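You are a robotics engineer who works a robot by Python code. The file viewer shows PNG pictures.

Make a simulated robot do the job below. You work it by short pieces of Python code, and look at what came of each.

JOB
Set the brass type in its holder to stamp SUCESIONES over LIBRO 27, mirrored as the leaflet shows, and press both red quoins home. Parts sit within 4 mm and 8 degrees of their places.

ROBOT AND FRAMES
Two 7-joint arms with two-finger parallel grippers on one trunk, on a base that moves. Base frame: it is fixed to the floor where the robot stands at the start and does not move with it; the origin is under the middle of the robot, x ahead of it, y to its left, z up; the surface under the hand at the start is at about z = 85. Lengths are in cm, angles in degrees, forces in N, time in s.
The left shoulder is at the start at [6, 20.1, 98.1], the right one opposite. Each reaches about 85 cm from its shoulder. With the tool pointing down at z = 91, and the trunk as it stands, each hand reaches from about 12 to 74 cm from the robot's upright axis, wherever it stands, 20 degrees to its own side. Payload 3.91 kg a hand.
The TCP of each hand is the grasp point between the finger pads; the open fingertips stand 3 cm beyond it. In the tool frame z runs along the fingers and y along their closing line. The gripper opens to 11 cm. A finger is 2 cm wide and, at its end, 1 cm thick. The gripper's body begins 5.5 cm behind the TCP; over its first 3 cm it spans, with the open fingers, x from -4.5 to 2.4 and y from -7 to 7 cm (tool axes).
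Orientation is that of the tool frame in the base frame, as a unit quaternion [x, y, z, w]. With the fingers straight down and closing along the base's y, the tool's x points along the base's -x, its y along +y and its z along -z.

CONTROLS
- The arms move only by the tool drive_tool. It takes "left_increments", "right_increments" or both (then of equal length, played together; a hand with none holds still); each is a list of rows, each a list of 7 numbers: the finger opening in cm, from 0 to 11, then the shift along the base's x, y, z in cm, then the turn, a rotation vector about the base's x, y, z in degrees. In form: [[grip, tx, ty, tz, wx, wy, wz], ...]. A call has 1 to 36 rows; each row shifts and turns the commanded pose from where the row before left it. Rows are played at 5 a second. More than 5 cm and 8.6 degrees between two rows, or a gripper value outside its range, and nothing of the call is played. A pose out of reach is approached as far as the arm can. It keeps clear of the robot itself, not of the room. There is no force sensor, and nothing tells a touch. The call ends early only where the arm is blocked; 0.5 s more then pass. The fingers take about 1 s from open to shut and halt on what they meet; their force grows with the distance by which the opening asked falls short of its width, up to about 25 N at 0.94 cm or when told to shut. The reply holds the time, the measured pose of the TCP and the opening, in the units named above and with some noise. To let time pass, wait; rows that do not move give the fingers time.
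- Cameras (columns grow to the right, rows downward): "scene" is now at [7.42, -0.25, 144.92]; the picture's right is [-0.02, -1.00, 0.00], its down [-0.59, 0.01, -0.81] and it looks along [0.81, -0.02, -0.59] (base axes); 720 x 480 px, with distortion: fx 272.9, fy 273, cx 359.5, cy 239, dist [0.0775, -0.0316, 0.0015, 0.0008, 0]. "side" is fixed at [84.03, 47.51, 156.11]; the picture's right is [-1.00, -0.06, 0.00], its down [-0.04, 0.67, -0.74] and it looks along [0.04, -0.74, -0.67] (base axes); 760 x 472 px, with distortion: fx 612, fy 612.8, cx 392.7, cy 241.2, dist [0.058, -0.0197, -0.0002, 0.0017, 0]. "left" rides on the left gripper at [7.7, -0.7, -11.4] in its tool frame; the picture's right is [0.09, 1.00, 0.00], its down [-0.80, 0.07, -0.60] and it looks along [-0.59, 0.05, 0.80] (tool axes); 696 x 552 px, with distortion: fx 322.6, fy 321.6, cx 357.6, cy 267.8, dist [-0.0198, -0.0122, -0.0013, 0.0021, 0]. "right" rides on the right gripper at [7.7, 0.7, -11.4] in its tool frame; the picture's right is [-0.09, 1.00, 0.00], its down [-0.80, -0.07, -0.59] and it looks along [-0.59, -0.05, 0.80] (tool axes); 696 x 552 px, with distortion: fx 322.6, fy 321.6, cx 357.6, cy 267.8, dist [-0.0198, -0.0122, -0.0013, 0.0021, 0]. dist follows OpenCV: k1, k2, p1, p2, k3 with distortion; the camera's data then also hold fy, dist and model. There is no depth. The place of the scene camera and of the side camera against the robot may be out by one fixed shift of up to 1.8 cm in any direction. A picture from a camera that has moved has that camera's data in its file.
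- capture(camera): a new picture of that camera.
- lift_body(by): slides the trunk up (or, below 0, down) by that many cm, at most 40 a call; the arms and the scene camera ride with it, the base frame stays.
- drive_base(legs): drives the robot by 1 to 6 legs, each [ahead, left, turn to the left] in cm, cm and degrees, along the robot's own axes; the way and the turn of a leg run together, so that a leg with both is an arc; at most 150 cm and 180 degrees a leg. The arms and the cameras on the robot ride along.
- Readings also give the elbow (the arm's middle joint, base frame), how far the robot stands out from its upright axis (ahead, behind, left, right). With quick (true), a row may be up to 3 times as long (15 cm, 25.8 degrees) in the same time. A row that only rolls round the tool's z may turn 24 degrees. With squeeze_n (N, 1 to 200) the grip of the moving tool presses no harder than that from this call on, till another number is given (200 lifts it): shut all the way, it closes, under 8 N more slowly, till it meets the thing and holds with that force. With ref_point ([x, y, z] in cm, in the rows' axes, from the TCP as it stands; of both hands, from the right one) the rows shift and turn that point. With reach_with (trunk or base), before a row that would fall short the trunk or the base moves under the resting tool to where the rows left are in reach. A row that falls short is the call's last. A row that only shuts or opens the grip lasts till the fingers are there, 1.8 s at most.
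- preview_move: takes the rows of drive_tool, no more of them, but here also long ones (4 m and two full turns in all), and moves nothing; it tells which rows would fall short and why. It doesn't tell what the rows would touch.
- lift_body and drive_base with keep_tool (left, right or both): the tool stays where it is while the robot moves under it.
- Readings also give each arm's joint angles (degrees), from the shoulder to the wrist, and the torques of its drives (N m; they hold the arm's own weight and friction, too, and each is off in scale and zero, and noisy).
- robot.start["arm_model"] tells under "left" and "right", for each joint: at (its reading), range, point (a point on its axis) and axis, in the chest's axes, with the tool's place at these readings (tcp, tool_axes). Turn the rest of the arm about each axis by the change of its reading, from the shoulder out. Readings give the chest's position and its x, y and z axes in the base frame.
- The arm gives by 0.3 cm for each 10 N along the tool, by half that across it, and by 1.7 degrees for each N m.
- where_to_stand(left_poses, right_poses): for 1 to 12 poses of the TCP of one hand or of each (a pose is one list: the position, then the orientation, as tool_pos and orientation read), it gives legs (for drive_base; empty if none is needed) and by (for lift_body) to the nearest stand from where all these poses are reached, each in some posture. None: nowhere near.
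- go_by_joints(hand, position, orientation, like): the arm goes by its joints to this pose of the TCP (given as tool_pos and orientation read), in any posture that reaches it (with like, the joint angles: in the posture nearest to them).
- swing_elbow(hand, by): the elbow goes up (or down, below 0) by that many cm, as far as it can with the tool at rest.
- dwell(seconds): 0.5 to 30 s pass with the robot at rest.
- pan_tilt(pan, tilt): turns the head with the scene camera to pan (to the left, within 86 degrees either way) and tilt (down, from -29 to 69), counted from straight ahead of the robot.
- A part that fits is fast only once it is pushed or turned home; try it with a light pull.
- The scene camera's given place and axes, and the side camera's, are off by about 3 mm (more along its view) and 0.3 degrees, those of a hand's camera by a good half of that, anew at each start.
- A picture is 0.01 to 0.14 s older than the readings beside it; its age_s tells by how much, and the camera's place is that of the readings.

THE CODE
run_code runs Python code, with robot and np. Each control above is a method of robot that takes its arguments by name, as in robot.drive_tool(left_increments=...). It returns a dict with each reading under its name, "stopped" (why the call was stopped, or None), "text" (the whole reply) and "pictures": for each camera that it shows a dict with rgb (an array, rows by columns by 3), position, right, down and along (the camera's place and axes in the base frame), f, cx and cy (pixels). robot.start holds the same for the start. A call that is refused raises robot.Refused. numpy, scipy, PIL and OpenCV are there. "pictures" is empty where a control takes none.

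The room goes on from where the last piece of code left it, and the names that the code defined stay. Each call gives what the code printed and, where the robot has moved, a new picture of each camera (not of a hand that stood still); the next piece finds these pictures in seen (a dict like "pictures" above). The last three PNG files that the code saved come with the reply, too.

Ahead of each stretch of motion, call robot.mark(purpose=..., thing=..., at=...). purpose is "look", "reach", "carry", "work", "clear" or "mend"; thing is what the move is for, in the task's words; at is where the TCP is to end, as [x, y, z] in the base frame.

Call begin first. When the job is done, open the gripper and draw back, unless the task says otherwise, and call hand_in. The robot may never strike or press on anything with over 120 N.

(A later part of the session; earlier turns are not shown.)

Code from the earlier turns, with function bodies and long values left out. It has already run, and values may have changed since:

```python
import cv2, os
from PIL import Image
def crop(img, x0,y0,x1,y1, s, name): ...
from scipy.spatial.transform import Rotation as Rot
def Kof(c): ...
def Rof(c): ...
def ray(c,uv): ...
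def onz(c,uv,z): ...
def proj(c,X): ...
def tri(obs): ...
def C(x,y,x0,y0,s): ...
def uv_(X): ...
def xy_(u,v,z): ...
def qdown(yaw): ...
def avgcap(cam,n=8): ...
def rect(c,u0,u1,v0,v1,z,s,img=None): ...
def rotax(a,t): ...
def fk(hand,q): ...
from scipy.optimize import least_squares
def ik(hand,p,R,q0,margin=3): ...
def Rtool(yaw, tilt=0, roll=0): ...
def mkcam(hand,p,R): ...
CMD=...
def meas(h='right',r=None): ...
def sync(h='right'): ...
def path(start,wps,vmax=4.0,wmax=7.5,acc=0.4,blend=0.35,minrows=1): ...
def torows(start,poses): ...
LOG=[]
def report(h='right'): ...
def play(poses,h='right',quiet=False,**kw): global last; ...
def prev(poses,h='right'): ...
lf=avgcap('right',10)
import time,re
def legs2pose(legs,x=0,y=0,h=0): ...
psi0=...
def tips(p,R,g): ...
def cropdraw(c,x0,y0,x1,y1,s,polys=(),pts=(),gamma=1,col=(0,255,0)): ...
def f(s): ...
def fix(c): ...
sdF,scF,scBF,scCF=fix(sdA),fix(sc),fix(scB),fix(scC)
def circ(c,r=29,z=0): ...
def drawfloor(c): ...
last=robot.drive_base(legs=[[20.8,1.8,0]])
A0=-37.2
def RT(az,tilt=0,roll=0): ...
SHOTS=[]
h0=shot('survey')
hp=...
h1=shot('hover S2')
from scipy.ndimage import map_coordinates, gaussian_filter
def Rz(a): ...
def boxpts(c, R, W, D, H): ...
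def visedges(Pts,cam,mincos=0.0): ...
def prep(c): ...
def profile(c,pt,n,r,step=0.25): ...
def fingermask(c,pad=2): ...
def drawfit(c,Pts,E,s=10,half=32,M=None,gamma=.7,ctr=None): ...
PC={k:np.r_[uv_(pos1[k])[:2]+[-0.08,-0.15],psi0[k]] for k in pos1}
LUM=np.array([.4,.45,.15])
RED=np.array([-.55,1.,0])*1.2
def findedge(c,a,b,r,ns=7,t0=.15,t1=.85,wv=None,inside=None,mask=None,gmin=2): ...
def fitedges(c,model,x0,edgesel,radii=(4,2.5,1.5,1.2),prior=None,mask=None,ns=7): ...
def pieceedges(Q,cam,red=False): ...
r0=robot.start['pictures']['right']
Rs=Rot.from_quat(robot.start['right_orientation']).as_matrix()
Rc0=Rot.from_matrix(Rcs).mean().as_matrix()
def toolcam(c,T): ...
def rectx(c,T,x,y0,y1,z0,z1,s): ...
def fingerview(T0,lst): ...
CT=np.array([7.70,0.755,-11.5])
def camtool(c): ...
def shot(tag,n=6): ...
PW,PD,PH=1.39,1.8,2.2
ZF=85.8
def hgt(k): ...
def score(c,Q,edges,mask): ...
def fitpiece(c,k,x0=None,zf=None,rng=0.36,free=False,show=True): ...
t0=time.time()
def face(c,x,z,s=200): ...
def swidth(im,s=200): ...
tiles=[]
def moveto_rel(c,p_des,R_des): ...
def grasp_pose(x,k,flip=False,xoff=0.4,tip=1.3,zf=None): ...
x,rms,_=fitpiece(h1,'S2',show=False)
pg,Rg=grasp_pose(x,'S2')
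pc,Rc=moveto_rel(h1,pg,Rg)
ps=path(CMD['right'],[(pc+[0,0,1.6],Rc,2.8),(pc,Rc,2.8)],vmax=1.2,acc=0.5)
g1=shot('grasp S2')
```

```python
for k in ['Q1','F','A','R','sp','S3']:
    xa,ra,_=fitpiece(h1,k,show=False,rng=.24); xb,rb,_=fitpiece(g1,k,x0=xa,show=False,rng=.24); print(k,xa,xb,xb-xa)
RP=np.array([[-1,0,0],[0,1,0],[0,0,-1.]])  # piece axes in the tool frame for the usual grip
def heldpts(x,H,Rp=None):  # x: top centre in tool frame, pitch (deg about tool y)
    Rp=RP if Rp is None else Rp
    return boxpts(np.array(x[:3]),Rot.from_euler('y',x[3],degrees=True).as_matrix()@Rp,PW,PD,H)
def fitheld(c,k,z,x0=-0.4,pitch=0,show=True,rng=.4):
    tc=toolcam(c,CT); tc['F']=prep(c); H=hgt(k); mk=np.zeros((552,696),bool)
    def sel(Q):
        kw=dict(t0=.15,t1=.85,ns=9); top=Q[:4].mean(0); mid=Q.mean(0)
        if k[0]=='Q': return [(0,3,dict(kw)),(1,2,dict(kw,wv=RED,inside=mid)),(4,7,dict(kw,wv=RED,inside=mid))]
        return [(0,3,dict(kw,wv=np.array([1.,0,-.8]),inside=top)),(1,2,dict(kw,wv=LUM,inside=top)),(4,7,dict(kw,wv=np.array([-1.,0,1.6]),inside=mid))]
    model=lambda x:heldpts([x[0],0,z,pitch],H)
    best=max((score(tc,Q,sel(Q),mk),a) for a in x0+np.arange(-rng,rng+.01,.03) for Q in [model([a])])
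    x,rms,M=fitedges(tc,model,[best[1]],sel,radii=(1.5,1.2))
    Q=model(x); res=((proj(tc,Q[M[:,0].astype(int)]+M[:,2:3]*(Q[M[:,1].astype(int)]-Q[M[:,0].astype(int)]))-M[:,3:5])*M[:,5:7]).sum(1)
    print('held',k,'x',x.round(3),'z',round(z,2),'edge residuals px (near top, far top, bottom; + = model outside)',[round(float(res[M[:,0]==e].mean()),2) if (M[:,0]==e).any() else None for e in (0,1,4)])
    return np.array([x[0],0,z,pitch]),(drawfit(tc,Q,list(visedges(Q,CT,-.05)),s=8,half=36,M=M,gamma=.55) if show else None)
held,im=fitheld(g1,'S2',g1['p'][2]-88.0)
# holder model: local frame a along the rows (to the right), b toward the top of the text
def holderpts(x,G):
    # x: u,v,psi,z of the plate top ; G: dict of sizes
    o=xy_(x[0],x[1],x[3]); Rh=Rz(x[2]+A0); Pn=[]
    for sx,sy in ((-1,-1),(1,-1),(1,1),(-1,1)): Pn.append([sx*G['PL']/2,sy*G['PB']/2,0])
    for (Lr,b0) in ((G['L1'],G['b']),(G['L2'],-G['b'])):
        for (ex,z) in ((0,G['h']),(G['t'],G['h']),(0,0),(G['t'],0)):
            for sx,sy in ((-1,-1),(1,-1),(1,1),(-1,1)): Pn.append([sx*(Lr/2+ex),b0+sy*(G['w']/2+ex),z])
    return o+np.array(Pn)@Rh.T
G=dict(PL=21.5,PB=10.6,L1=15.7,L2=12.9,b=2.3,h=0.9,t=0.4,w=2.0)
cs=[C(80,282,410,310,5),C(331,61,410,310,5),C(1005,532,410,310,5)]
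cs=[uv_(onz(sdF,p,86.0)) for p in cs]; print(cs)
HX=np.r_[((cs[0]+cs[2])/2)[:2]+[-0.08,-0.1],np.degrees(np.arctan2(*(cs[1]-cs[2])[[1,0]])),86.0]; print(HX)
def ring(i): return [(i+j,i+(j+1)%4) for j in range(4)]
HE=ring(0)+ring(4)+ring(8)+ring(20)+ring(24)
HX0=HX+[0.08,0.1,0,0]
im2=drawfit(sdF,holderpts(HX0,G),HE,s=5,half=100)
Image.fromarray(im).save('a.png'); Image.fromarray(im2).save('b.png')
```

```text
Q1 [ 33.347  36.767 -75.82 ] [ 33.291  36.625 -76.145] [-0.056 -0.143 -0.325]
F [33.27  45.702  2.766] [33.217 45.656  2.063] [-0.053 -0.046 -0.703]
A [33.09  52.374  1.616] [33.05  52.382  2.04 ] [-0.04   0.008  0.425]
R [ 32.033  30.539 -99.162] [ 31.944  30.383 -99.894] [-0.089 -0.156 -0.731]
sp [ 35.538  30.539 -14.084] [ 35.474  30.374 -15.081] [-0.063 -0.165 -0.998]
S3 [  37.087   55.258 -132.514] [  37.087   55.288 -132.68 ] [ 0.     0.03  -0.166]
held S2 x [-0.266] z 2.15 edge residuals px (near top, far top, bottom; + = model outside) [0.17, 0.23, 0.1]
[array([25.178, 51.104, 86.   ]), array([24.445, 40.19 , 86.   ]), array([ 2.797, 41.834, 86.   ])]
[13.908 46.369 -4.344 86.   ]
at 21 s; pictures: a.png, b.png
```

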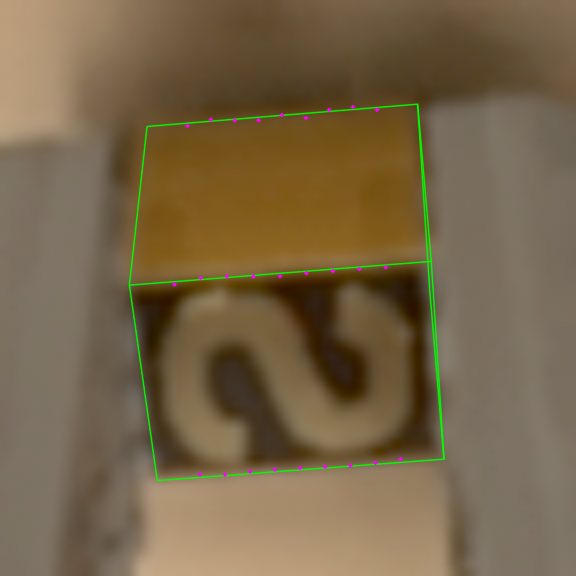

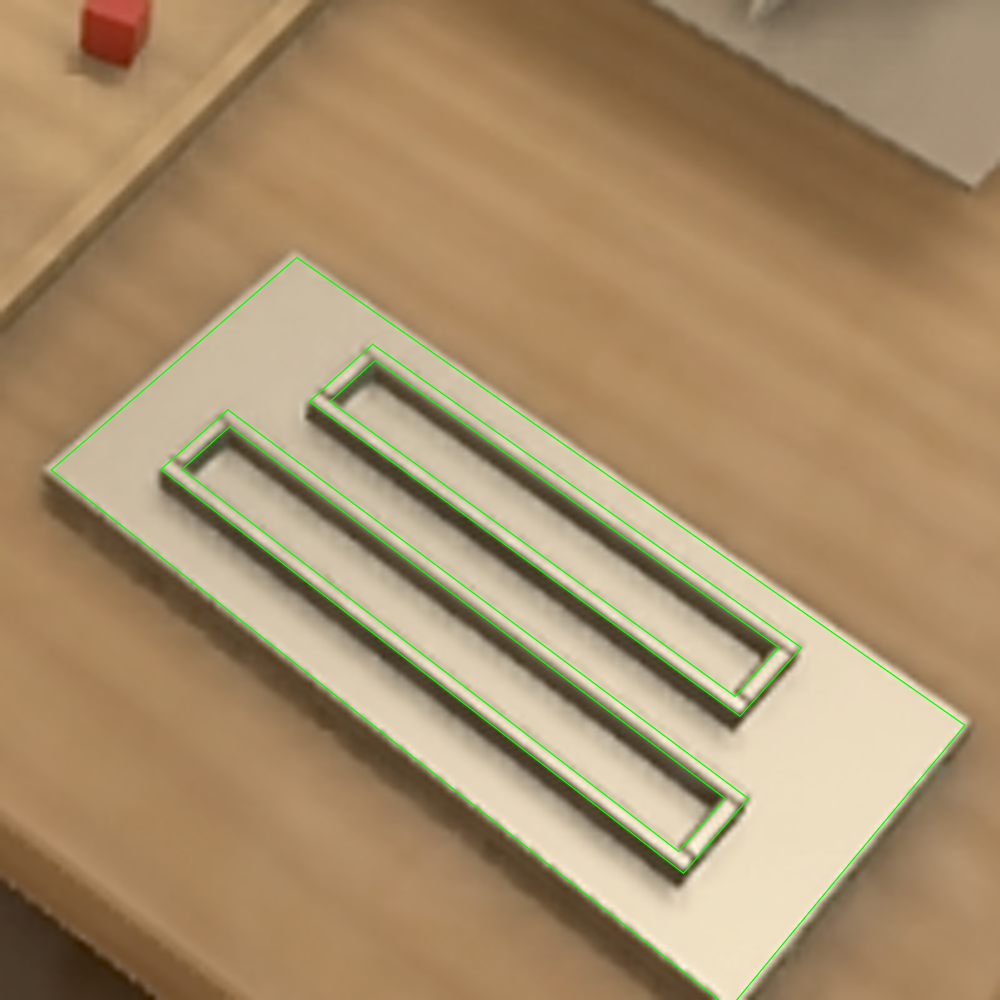

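```python
def hxy(a,b,z,X=None):
    X=HX if X is None else X
    return xy_(X[0],X[1],X[3])+Rz(X[2]+A0)@np.array([a,b,z])
OFF=np.array(g1['p']-g1['cmd'][0])   # tool(cam) minus commanded
def carry(pt,R,grip,up=3.6,zc=None,vmax=4.0,last_down=True):
    p0,R0,g0=CMD['right']; zc=p0[2]+up if zc is None else zc
    w=[(np.r_[p0[:2],zc],R0,g0)]
    if zc-pt[2]>0.6: w+=[(np.r_[pt[:2],zc]+ (np.r_[p0[:2],zc]-np.r_[pt[:2],zc])*min(0.5,2.0/np.linalg.norm(p0[:2]-pt[:2])),R,grip)]
    return path(CMD['right'],w+[(pt,R,grip)],vmax=vmax,acc=0.34,blend=0.3)
Rp=RT(HX[2]); top=hxy(G['L1']/2-0.7-0.25,G['b'],2.2+G['h']+0.9)
pt=top-Rp@held[:3]
robot.mark(purpose='carry',thing='brass type S',at=[float(x) for x in pt-[0,0,1.8]])
ps=carry(pt-OFF,Rp,0.0,up=4.0)
print(np.array([uv_(p[0]) for p in ps]))
play(ps)
k1=shot('hover slot1')
held,im=fitheld(k1,'S2',held[2],held[0])
Image.fromarray(im).save('a.png')
Image.fromarray(drawfit(k1,holderpts(HX,G),HE,s=4,half=150,ctr=(340,150),gamma=1)).save('b.png')
```

```text
[[36.23  42.826 91.09 ]
 [36.118 42.865 93.341]
 [33.358 43.823 93.905]
 [30.065 44.965 93.905]
 [26.773 46.108 93.905]
 [23.481 47.25  93.902]
 [21.696 47.87  92.743]
 [20.904 48.145 91.905]]
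t 22.5 stopped None | pos [76.73 -2.64 92.05] uv [20.79  48.247 92.05 ] err [-0.029  0.15   0.145] rot err [ 0.041  0.107 -0.185] gap 1.72 
  q [58.1, 14.1, -28.8, 117.3, 9.8, 30.6, -50.6] tq [-0.51, -10.55, -0.65, -3.51, 0.05, 0.11, -0.06] chest z 111.06
hover slot1 tool(cam) uv [20.809 48.196 92.022] cam-read [ 0.018 -0.05  -0.028] cam-cmd [-0.096  0.052  0.117] rot-cmd [-0.003  0.09  -0.203]
held S2 x [-0.269] z 2.15 edge residuals px (near top, far top, bottom; + = model outside) [0.21, 0.41, 0.21]
at 22 s; pictures: scene, right, side, a.png, b.png
```

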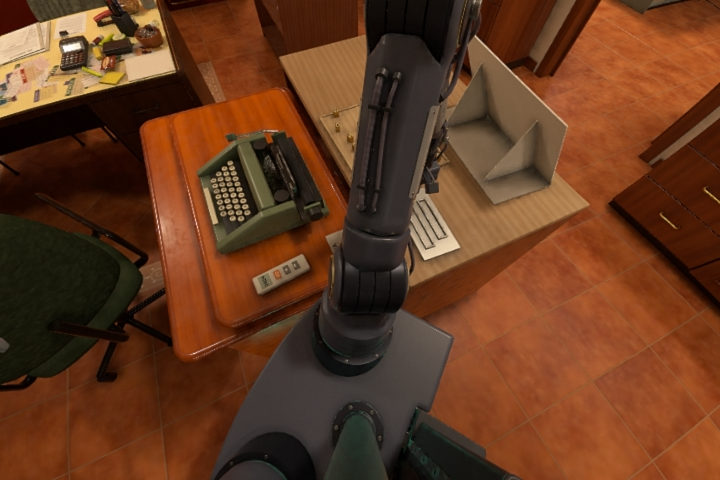

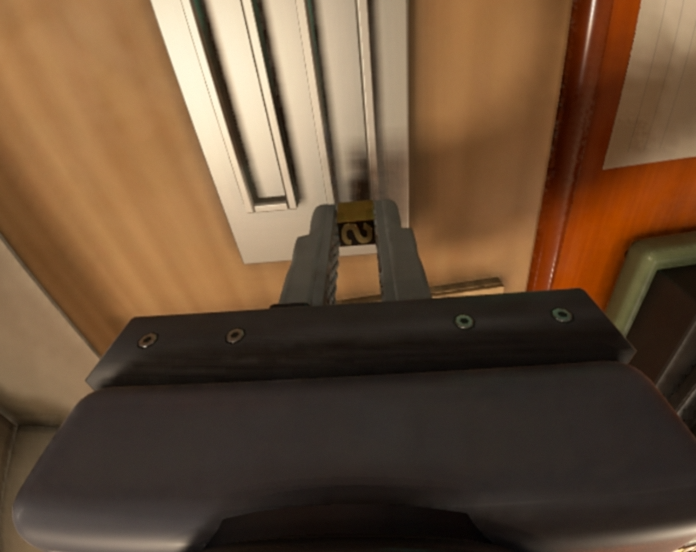

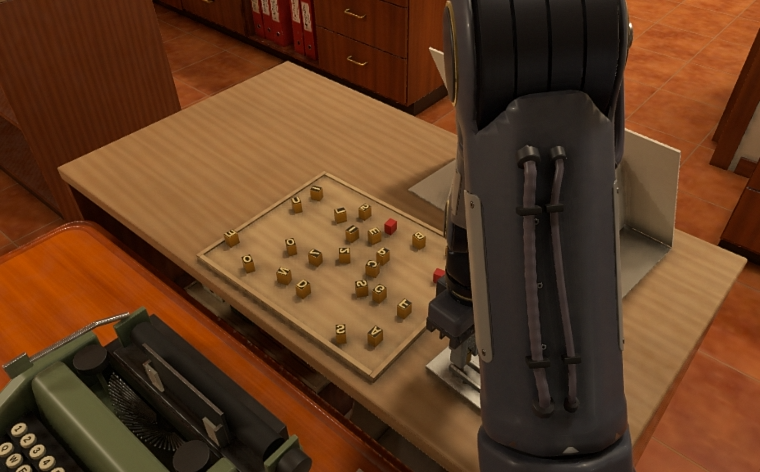

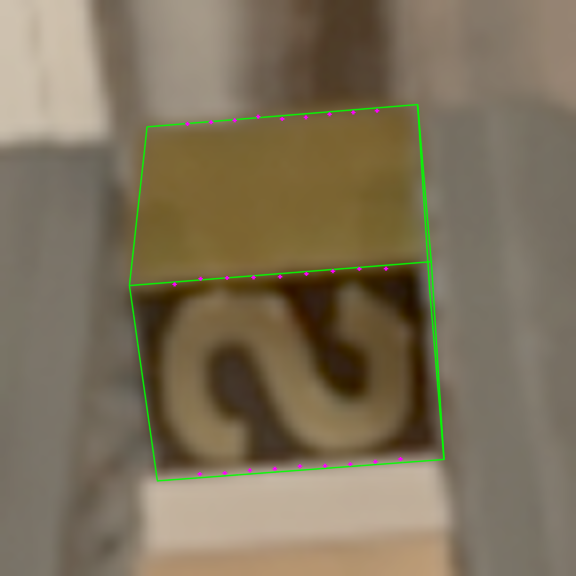

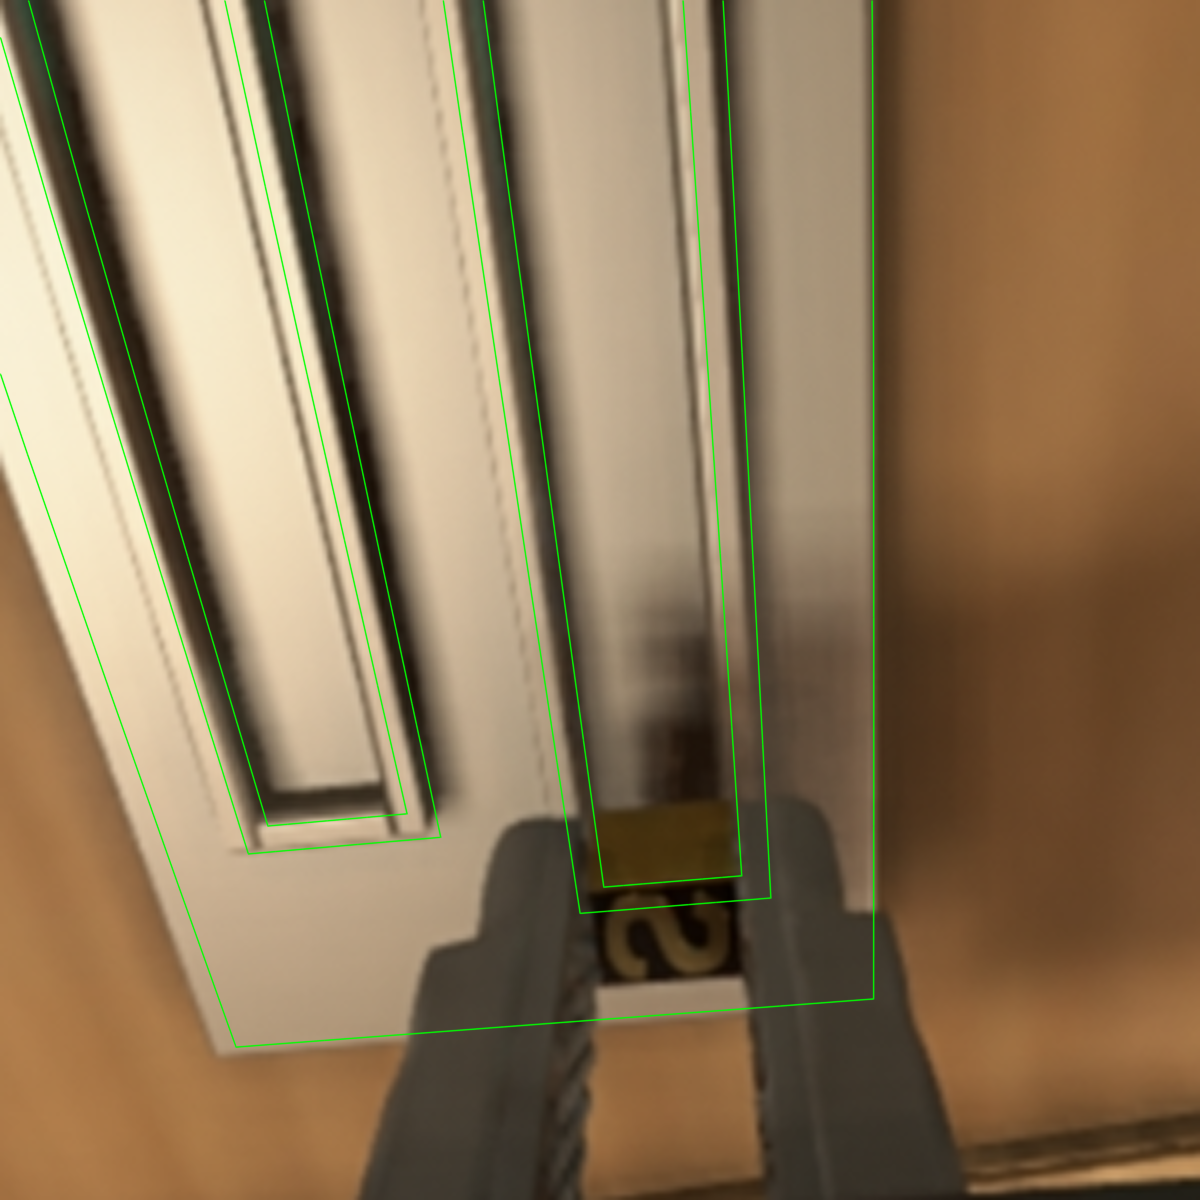

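```python
def recth(c,a0,a1,b0,b1,z,s,X=None):
    a=a0+(np.arange(int(round((a1-a0)*s)))+.5)/s; b=b1-(np.arange(int(round((b1-b0)*s)))+.5)/s; aa,bb=np.meshgrid(a,b)
    X=HX if X is None else X
    Q=xy_(X[0],X[1],X[3])+np.stack([aa,bb,np.full_like(aa,z)],-1)@Rz(X[2]+A0).T
    q=proj(c,Q.reshape(-1,3)).reshape(*aa.shape,2).astype(np.float32); return cv2.remap(c['rgb'],q[...,0],q[...,1],cv2.INTER_LANCZOS4)
im=recth(k1,-1.5,12,-6.5,6.5,0.9,90).copy()
for b in range(-6,7): cv2.line(im,(0,int((6.5-b)*90)),(25,int((6.5-b)*90)),(0,255,0),1); cv2.putText(im,str(b),(28,int((6.5-b)*90)+5),0,.5,(0,255,0),1)
for a in range(-1,12): cv2.line(im,(int((a+1.5)*90),0),(int((a+1.5)*90),20),(0,255,0),1); cv2.putText(im,str(a),(int((a+1.5)*90),35),0,.5,(0,255,0),1)
Image.fromarray(im).save('a.png')
crop(k1['rgb'],225,160,345,240,10,'b.png')
st=recth(k1,0,2,-6.5,6.5,0.9,100).astype(float).mean(1)@LUM; bs=6.5-(np.arange(1300)+.5)/100
pl=np.full((600,1300,3),255,np.uint8)
for b in np.arange(-6,6.1,.5): cv2.line(pl,(int((b+6.5)*100),0),(int((b+6.5)*100),600),(200,200,200),1); cv2.putText(pl,'%g'%b,(int((b+6.5)*100),15),0,.45,(0,0,0),1)
cv2.polylines(pl,[np.c_[(bs+6.5)*100,590-st*2.2].astype(np.int32)],False,(255,0,0),1,cv2.LINE_AA)
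Image.fromarray(pl).save('c.png')
print((k1['position']-hxy(0,0,0))@Rz(HX[2]+A0))
```

```text
[-0.942  3.139 17.53 ]
at 22 s; pictures: a.png, b.png, c.png
```

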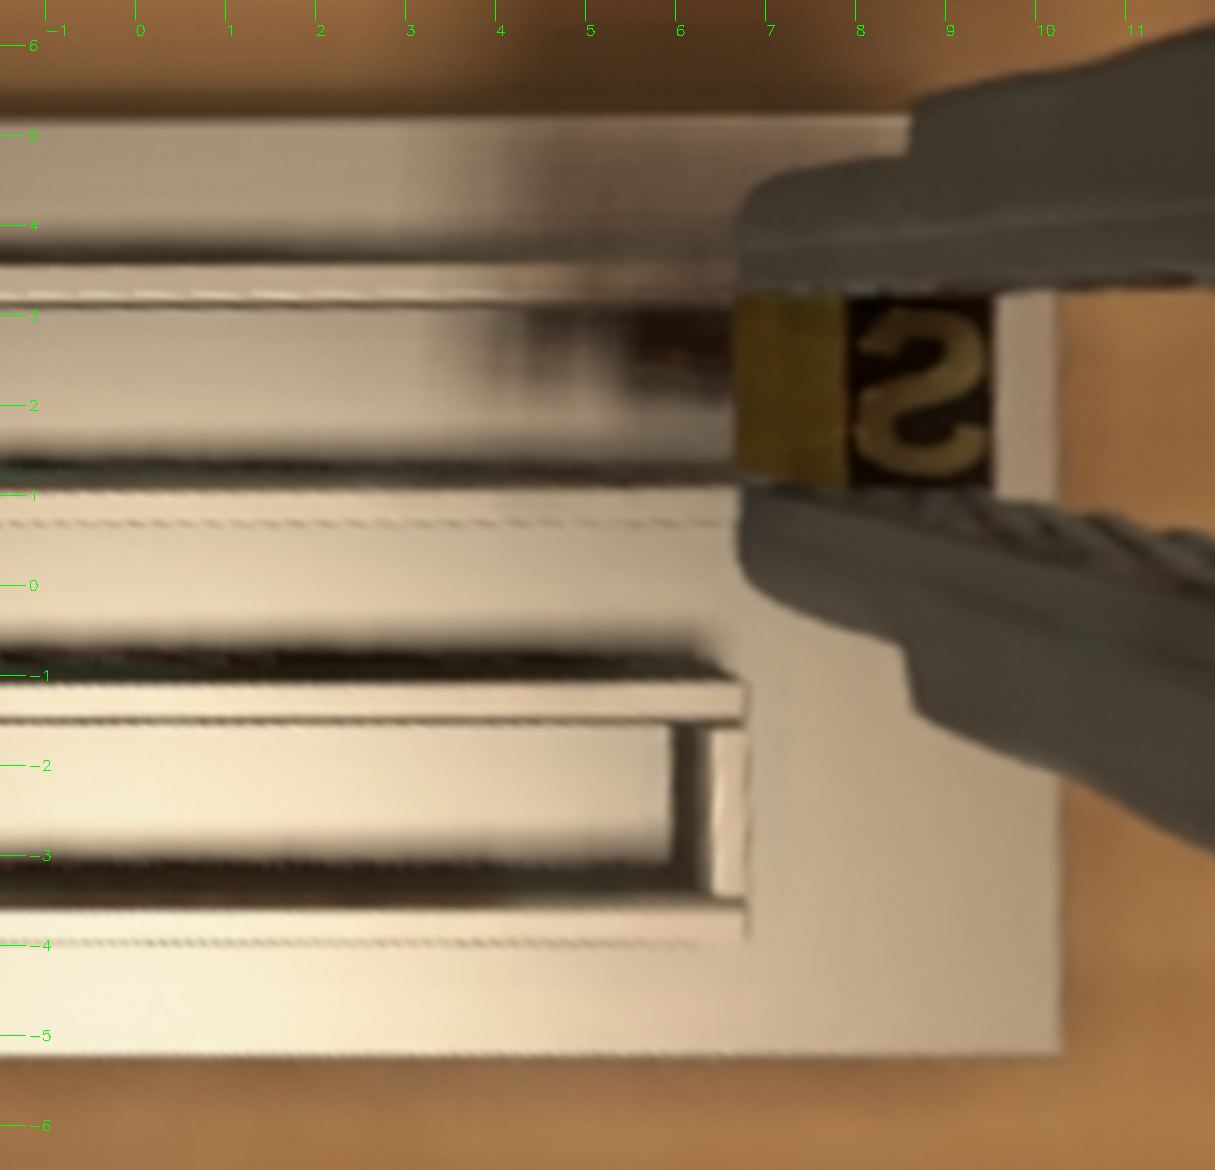

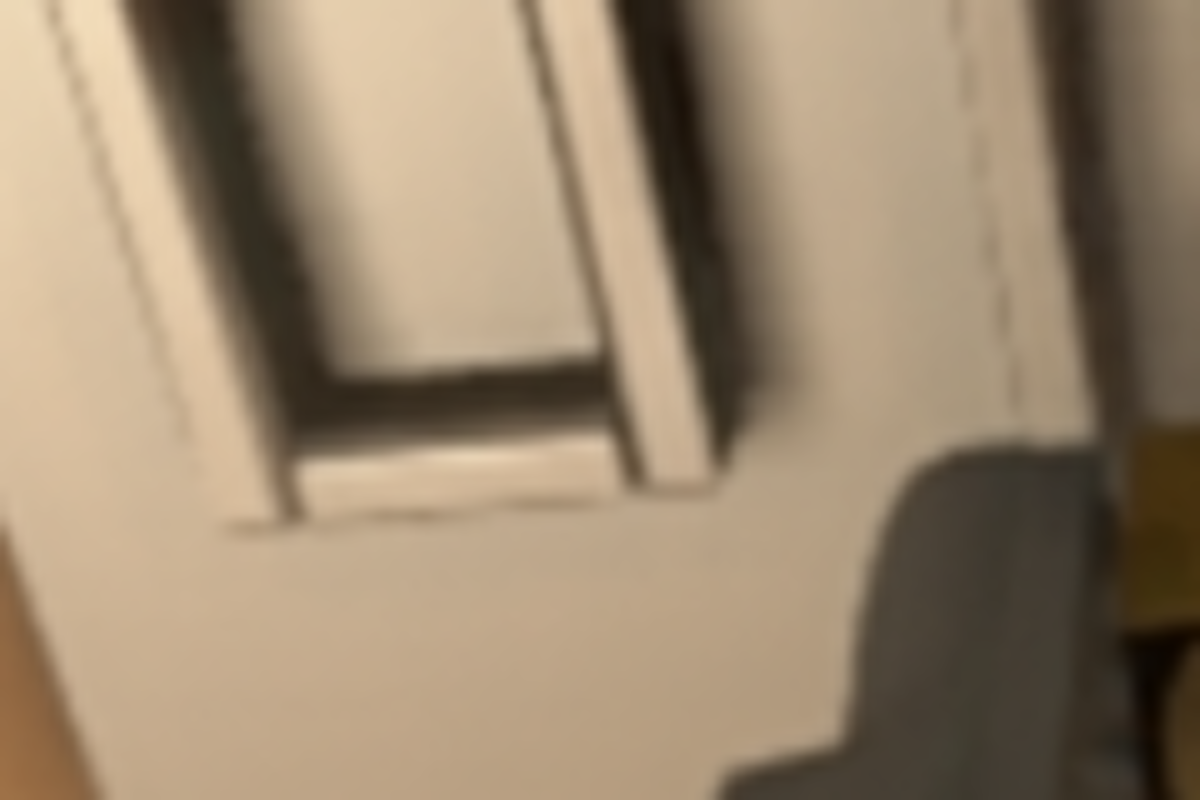

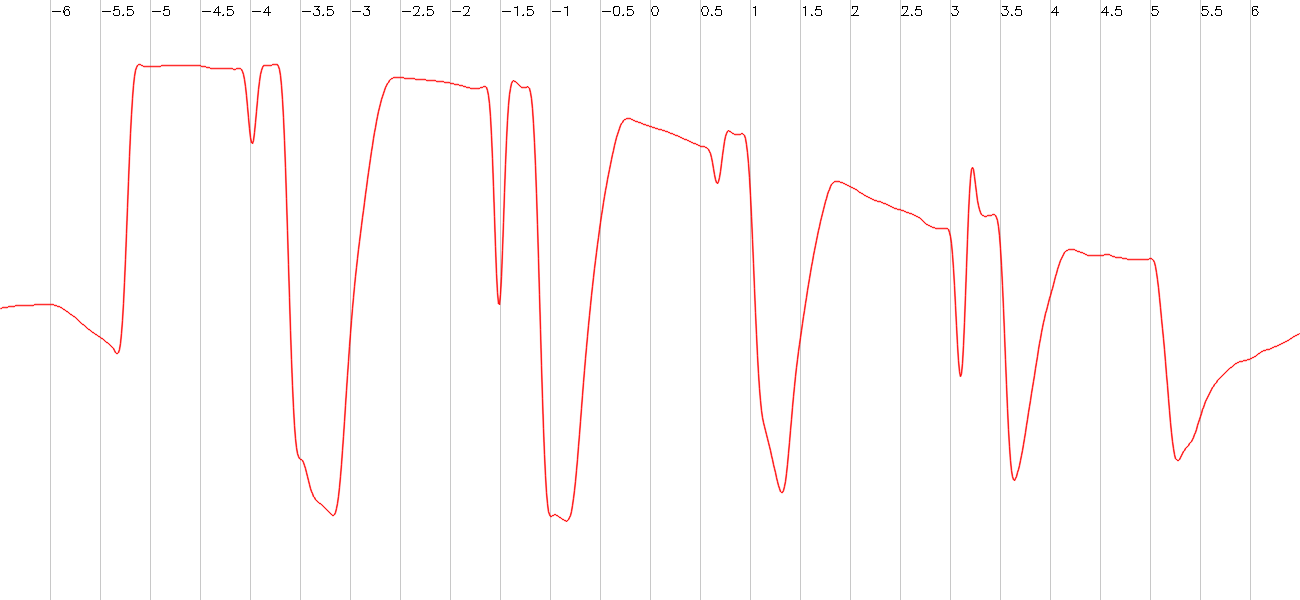

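```python
def plot(curves,x0,x1,name,tick=1.0,W=1400,Hh=300):
    ims=[]
    for xs,ys in curves:
        pl=np.full((Hh,W,3),255,np.uint8); s=W/(x1-x0)
        for b in np.arange(np.ceil(x0/tick)*tick,x1,tick): cv2.line(pl,(int((b-x0)*s),0),(int((b-x0)*s),Hh),(200,200,200),1); cv2.putText(pl,'%g'%round(b,2),(int((b-x0)*s),15),0,.45,(0,0,0),1)
        cv2.polylines(pl,[np.c_[(xs-x0)*s*16,(Hh-10-ys*(Hh-30)/255)*16].astype(np.int32)],False,(255,0,0),1,cv2.LINE_AA,4); ims.append(pl)
    Image.fromarray(np.vstack(ims)).save(name)
def peaks(xs,ys,th=25):
    g=np.gradient(gaussian_filter(ys,2),xs); return [(round(float(xs[j]),2),int(g[j])) for j in range(1,len(g)-1) if abs(g[j])>th and abs(g[j])>=abs(g[j-1]) and abs(g[j])>abs(g[j+1])]
cv=[]
for b in (2.3,-2.3):
    st=recth(sdF,-12,12,b-.3,b+.5,0.85,100,HX0).astype(float).mean(0)@LUM; xs=-12+(np.arange(2400)+.5)/100; cv.append((xs,st)); print(b,peaks(xs,st,60))
st=recth(sdF,-5,5,-7,7,0.85,100,HX0).astype(float).mean(1)@LUM; xs=7-(np.arange(1400)+.5)/100; cv.append((xs,st)); print(peaks(xs,st,60))
plot(cv,-12,12,'a.png')
print((sdF['position']-hxy(0,0,0,HX0))@Rz(HX0[2]+A0))
st=recth(k1,4,12,-3,-2,0.85,100).astype(float).mean(0)@LUM; xs=4+(np.arange(800)+.5)/100; print(peaks(xs,st,100)); plot([(xs,st)],4,12,'b.png',.5)
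# scale of the tray from the side picture
fm=fingermask
sdF['gap']=0
def fitside(k,zf):
    H=hgt(k); model=lambda x:boxpts(xy_(x[0],x[1],zf+H),Rz(PC[k][2]+A0),PW,PD,H); sel=lambda Q:[e for e in pieceedges(Q,sdF['position'],k[0]=='Q') if k[0]=='Q' or e[1]>3]
    mk=np.zeros((552,760),bool); g=np.arange(-.5,.51,.1)
    best=max((score(sdF,Q,sel(Q),mk),tuple(x)) for x in (PC[k][:2]+[a,b] for a in g for b in g) for Q in [model(x)])
    return fitedges(sdF,model,best[1],sel,radii=(1.2,1,1),ns=5)[0]
ks=['Q1','F','A','R','sp','S3','B']
As=np.array([fitside(k,86.0) for k in ks])
for c in (h0,h1,g1):
    kk=ks[:-1] if c is g1 else ks
    Bs=np.array([fitpiece(c,k,show=False,rng=.24)[0][:2] for k in kk]); a=As[:len(kk)]-As[:len(kk)].mean(0); b=Bs-Bs.mean(0)
    za=a[:,0]+1j*a[:,1]; zb=b[:,0]+1j*b[:,1]; m=(zb*za.conj()).sum()/(abs(za)**2).sum(); d=c['position'][2]-88.0
    print(c['tag'],'scale',abs(m),'rot',np.degrees(np.angle(m)),'res',np.abs(zb-m*za).round(2),'tops z',c['position'][2]-d/abs(m))
```

```text
2.3 [(-11.19, -136), (-10.97, 1010), (-10.8, -70), (-8.54, 76), (-8.38, -1204), (-8.21, 1233), (-7.88, -937), (-7.74, 675), (7.29, 83), (7.5, -631), (7.96, 700), (8.25, -145), (8.43, 106), (10.54, -424)]
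-2.3 [(-11.15, -139), (-10.95, 946), (-6.97, -1037), (-6.79, 1060), (-6.46, -797), (-6.3, 635), (-6.16, -67), (5.89, 64), (6.12, -513), (6.57, 731), (6.86, -181), (7.05, 83), (10.55, -408)]
[(6.79, 140), (5.8, -618), (5.56, 62), (4.64, 124), (4.4, 105), (4.12, 421), (3.6, -822), (3.31, 246), (3.12, -160), (2.33, 93), (2.12, 68), (1.79, 499), (1.12, -494), (0.86, 173), (0.67, -89), (0.14, 101), (-0.41, 443), (-1.0, -773), (-1.27, 206), (-1.47, -105), (-2.16, 70), (-2.73, 518), (-3.46, -443), (-3.73, 144), (-3.94, -84), (-4.86, 430)]
[-21.606  44.421  69.096]
[(5.97, -854), (6.29, 304), (6.44, 876), (6.56, -145), (6.78, -315), (6.88, 208), (10.28, -259)]
survey scale 1.0135587816048761 rot -0.06445160273159228 res [0.09 0.07 0.01 0.04 0.03 0.06 0.05] tops z 88.4382436356305
hover S2 scale 1.0170034596149575 rot 0.12351045821977057 res [0.07 0.05 0.03 0.01 0.04 0.07 0.05] tops z 88.27569920868982
grasp S2 scale 1.0242364142998481 rot 0.032607313260748914 res [0.03 0.05 0.03 0.   0.05 0.06] tops z 88.32370861159879
at 22 s; pictures: a.png, b.png
```

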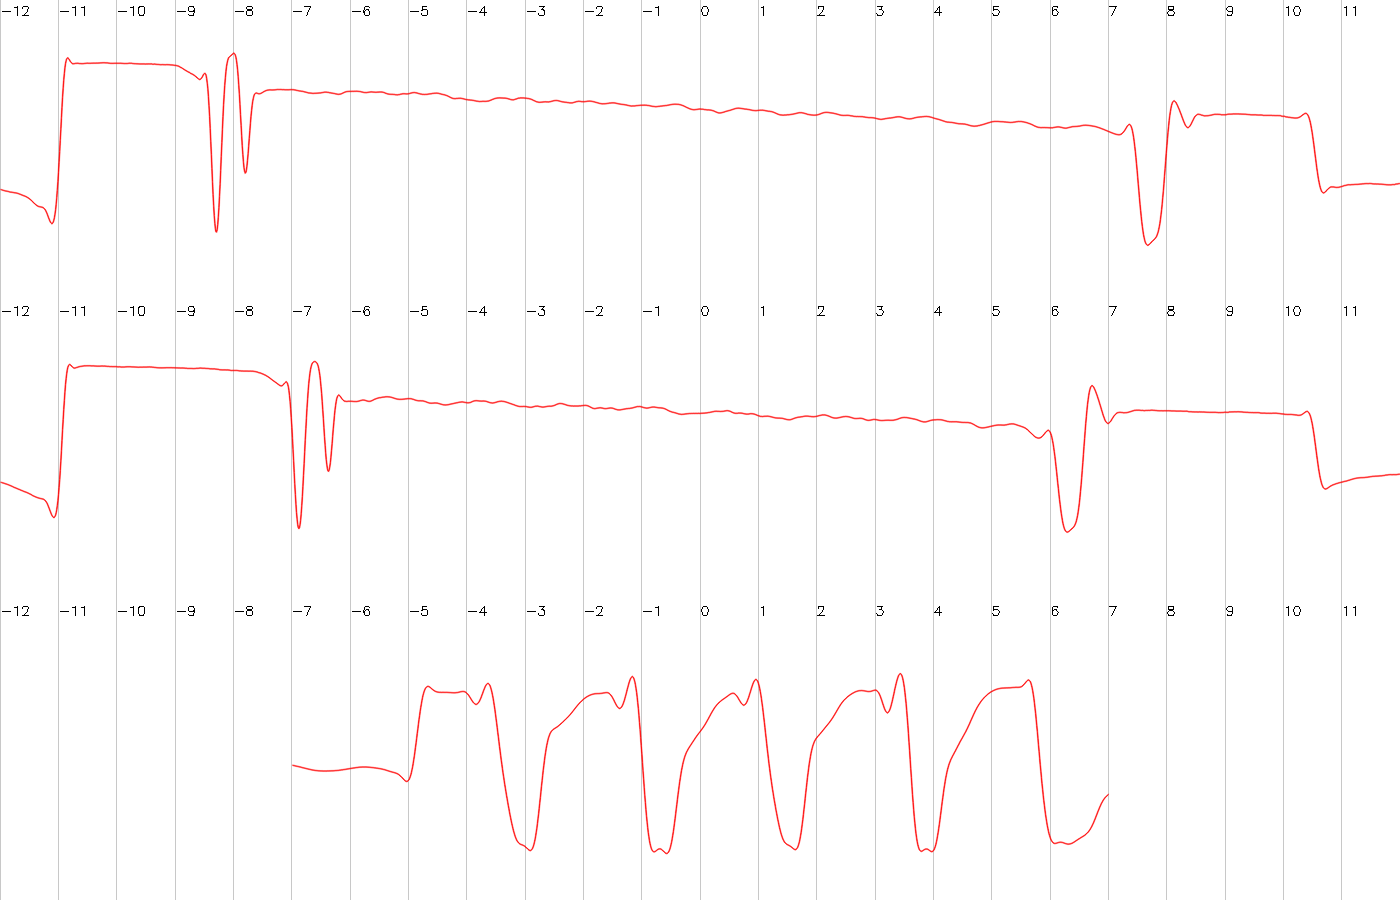

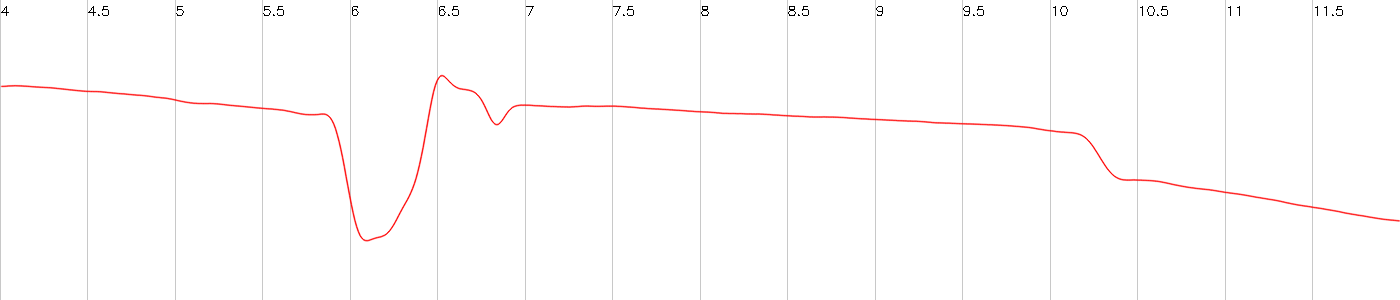

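```python
PW,PD,PH=1.37,1.77,2.18; ZF=86.17
def hgt(k): return 1.8 if k in('Q1','Q2','sp') else 2.18
G=dict(PL=21.68,PB=10.77,L1=15.5,L2=12.7,b=2.285,h=0.83,t=0.49,w=1.88)
def hlines():
    """(point0, point1, outward direction, weights) of the holder's plain edges, in its own frame"""
    Ls=[]; hl,hb=G['PL']/2,G['PB']/2; WOOD=np.array([0,0,-1.])
    Ls+=[((-hl,-hb,0),(hl,-hb,0),(0,-1,0),WOOD,'p-'),((-hl,hb,0),(hl,hb,0),(0,1,0),WOOD,'p+'),((hl,-hb,0),(hl,hb,0),(1,0,0),WOOD,'pR'),((-hl,-hb,0),(-hl,hb,0),(-1,0,0),WOOD,'pL')]
    for nm,Lr,b0 in (('T',G['L1'],G['b']),('B',G['L2'],-G['b'])):
        Ls+=[((-Lr/2,b0-1.055,G['h']),(Lr/2,b0-1.055,G['h']),(0,1,0),-LUM,nm+'in'),((-Lr/2,b0+1.43,G['h']),(Lr/2,b0+1.43,G['h']),(0,1,0),-LUM,nm+'out')]
        Ls+=[((Lr/2+.115,b0-.8,G['h']),(Lr/2+.115,b0+.8,G['h']),(1,0,0),LUM,nm+'stopR')]
        Ls+=[((-Lr/2-.115,b0-.8,G['h']),(-Lr/2-.115,b0+.8,G['h']),(1,0,0),-LUM,nm+'stopL')]
    return Ls
ROWS={'T':[],'B':[]}   # sorts already set
def slot_a(row,i,W=None):
    W=PITCH if W is None else W
    return (G['L1'] if row=='T' else G['L2'])/2-W*(i+.5)
PITCH=1.39
def slot_b(row): return G['b'] if row=='T' else -G['b']
def scenemask(c,X,held=None,H=2.18,Rp=None):
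    m=fingermask(c,3).astype(np.uint8)
    if held is not None:
        q=proj(toolcam(c,CT),heldpts(held,H,Rp)); cv2.fillConvexPoly(m,cv2.convexHull(q.round().astype(np.int32)),1)
    for row in ROWS:
        for i,k in enumerate(ROWS[row]):
            q=proj(c,boxpts(hxy(slot_a(row,i),slot_b(row),hgt(k),X),Rz(X[2]+A0),1.5,1.9,hgt(k))); cv2.fillConvexPoly(m,cv2.convexHull(q.round().astype(np.int32)),1)
    return cv2.dilate(m,np.ones((5,5),np.uint8))>0
def fitholder(c,held=None,X0=None,H=2.18,Rp=None,radii=(5,3,2,1.5),verbose=True):
    X=np.array(HX if X0 is None else X0,float); Ls=hlines(); loc=np.array([[l[0],l[1]] for l in Ls],float).reshape(-1,3); z0=X[3]; xy0=X[:2].copy()
    model=lambda x:xy_(x[0],x[1],x[3])+loc@Rz(x[2]+A0).T
    for r in radii:
        Q=model(X); mk=scenemask(c,X,held,H,Rp); M=[]
        for i,l in enumerate(Ls):
            a,b=Q[2*i],Q[2*i+1]; ln=np.linalg.norm(b-a); n=max(1,int(ln/1.6))
            for j in range(n):
                a1=a+(b-a)*j/n; b1=a+(b-a)*(j+1)/n; mid=(a1+b1)/2
                Y=(mid-c['position'])@Rof(c)
                if Y[2]<1 or abs(Y[1]/Y[2])>.9 or abs(Y[0]/Y[2])>1.15: continue
                for (t,p,nn,g) in findedge(c,a1,b1,r,ns=6 if 'stop' in l[4] else 4,t0=.12,t1=.88,wv=l[3],inside=mid-0.5*Rz(X[2]+A0)@np.array(l[2],float),mask=mk,gmin=4): M.append((2*i,2*i+1,(j+t)/n,*p,*nn,min(g,15)/15))
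        M=np.array(M); i0=M[:,0].astype(int)
        def f(x):
            Q=model(x); P_=Q[i0]+M[:,2:3]*(Q[i0+1]-Q[i0]); return np.r_[((proj(c,P_)-M[:,3:5])*M[:,5:7]).sum(1)*np.sqrt(M[:,7]),(x[3]-z0)*2,(x[:2]-xy0)*.5]
        s=least_squares(f,X,loss='soft_l1',f_scale=0.3); X=s.x
    res=s.fun[:len(M)]
    if verbose: print('holder',X,' '.join('%s:%.2f(%d)'%(l[4],res[i0==2*i].mean(),(i0==2*i).sum()) for i,l in enumerate(Ls) if (i0==2*i).any()))
    return X,M
HX=np.array([13.9,46.2,-4.34,86.27])
held,_=fitheld(k1,'S2',1.8,-0.1,show=False)
X,M=fitholder(k1,held)
def inholder(c,held,X,H=2.18,Rp=None):
    """top centre of the held sort and its turn, in the holder's frame"""
    Rh=Rz(X[2]+A0); top=c['p']+c['R']@held[:3]; Rw=c['R']@Rot.from_euler('y',held[3],degrees=True).as_matrix()@(RP if Rp is None else Rp)
    return Rh.T@(top-hxy(0,0,0,X)), np.degrees(Rot.from_matrix(Rh.T@Rw).as_rotvec())
print(inholder(k1,held,X), slot_a('T',0), slot_b('T'))
Image.fromarray(drawfit(k1,holderpts(X,G),HE,s=4,half=150,ctr=(340,150),gamma=1,M=M)).save('b.png')
```

```text
held S2 x [-0.077] z 1.8 edge residuals px (near top, far top, bottom; + = model outside) [0.13, 0.77, 0.43]
holder [13.698 46.217 -4.026 86.331] p-:0.32(32) p+:-0.29(25) pR:0.15(9) Tin:-0.17(20) Tout:0.22(18) Bin:0.23(19) Bout:0.41(19) BstopR:-0.17(6)
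(array([7.029, 2.471, 3.891]), array([-0.062,  0.065, -0.522])) 7.055 2.285
at 22 s; pictures: b.png
```

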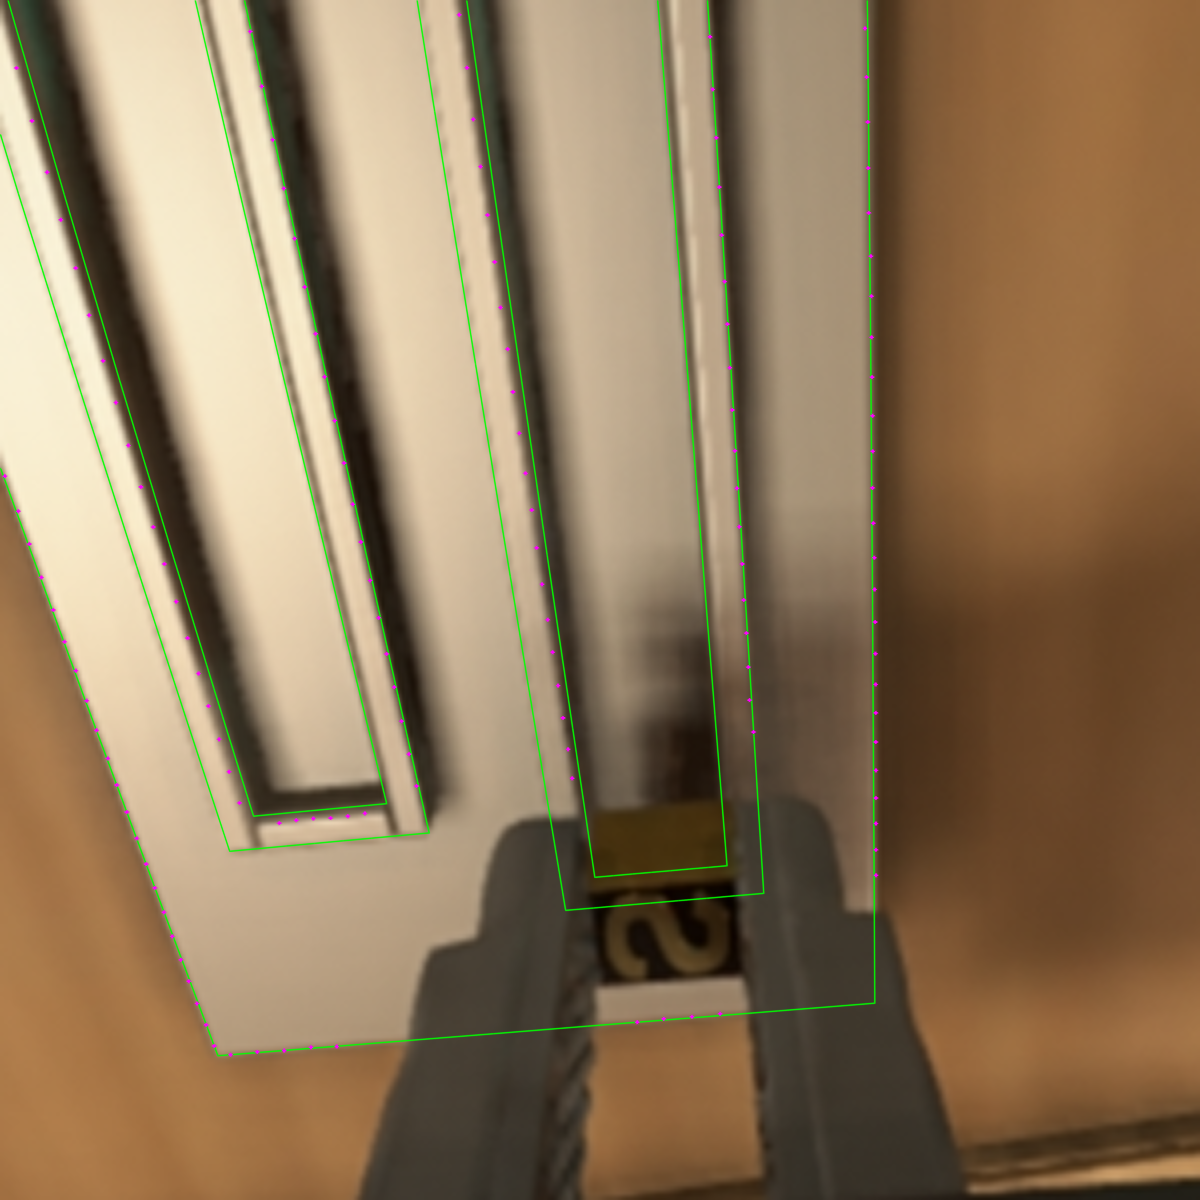

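```python
HX=X.copy()
def cmd_for(c,held,X,a,b,zb,H=2.18,Rp=None,dyaw=0):
    """commanded pose that puts the held sort's centre at a,b with its foot zb above the floor"""
    Rh=Rz(X[2]+A0+dyaw); Rin=Rot.from_euler('y',held[3],degrees=True).as_matrix()@(RP if Rp is None else Rp)
    Rd=Rh@Rin.T; pd=hxy(a,b,zb+H,X)-Rd@held[:3]
    return moveto_rel(c,pd,Rd)
pc,Rc=cmd_for(k1,held,X,slot_a('T',0)-0.25,slot_b('T'),G['h']+0.22)
play(path(CMD['right'],[(pc,Rc,0.0)],vmax=0.8,acc=0.5))
k2=shot('low slot1')
held,im=fitheld(k2,'S2',1.8,held[0])
X,M=fitholder(k2,held); print(inholder(k2,held,X))
Image.fromarray(drawfit(k2,holderpts(X,G),HE,s=8,half=75,ctr=(345,190),gamma=.8,M=M)).save('b.png')
```

```text
t 23.1 stopped None | pos [76.36 -2.66 91.39] uv [20.508 48.007 91.39 ] err [-0.105  0.123  0.146] rot err [ 0.184  0.264 -0.197] gap 1.72 
  q [59.5, 15.2, -28.1, 117.3, 11.0, 29.6, -52.7] tq [-0.6, -11.4, -0.59, -3.12, 0.04, -0.06, -0.03] chest z 111.06
low slot1 tool(cam) uv [20.503 47.881 91.302] cam-read [-0.005 -0.126 -0.088] cam-cmd [-0.163 -0.092  0.058] rot-cmd [ 0.122  0.258 -0.208]
held S2 x [-0.075] z 1.8 edge residuals px (near top, far top, bottom; + = model outside) [0.2, 0.73, 0.42]
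holder [13.632 46.129 -4.085 86.25 ] p-:0.33(32) p+:-0.46(23) pR:0.18(9) Tin:-0.23(19) Tout:0.18(18) Bin:0.25(20) Bout:0.47(19) BstopR:-0.20(6)
(array([6.797, 2.236, 3.252]), array([-0.016,  0.209,  0.054]))
at 23 s; pictures: scene, right, side, b.png
```

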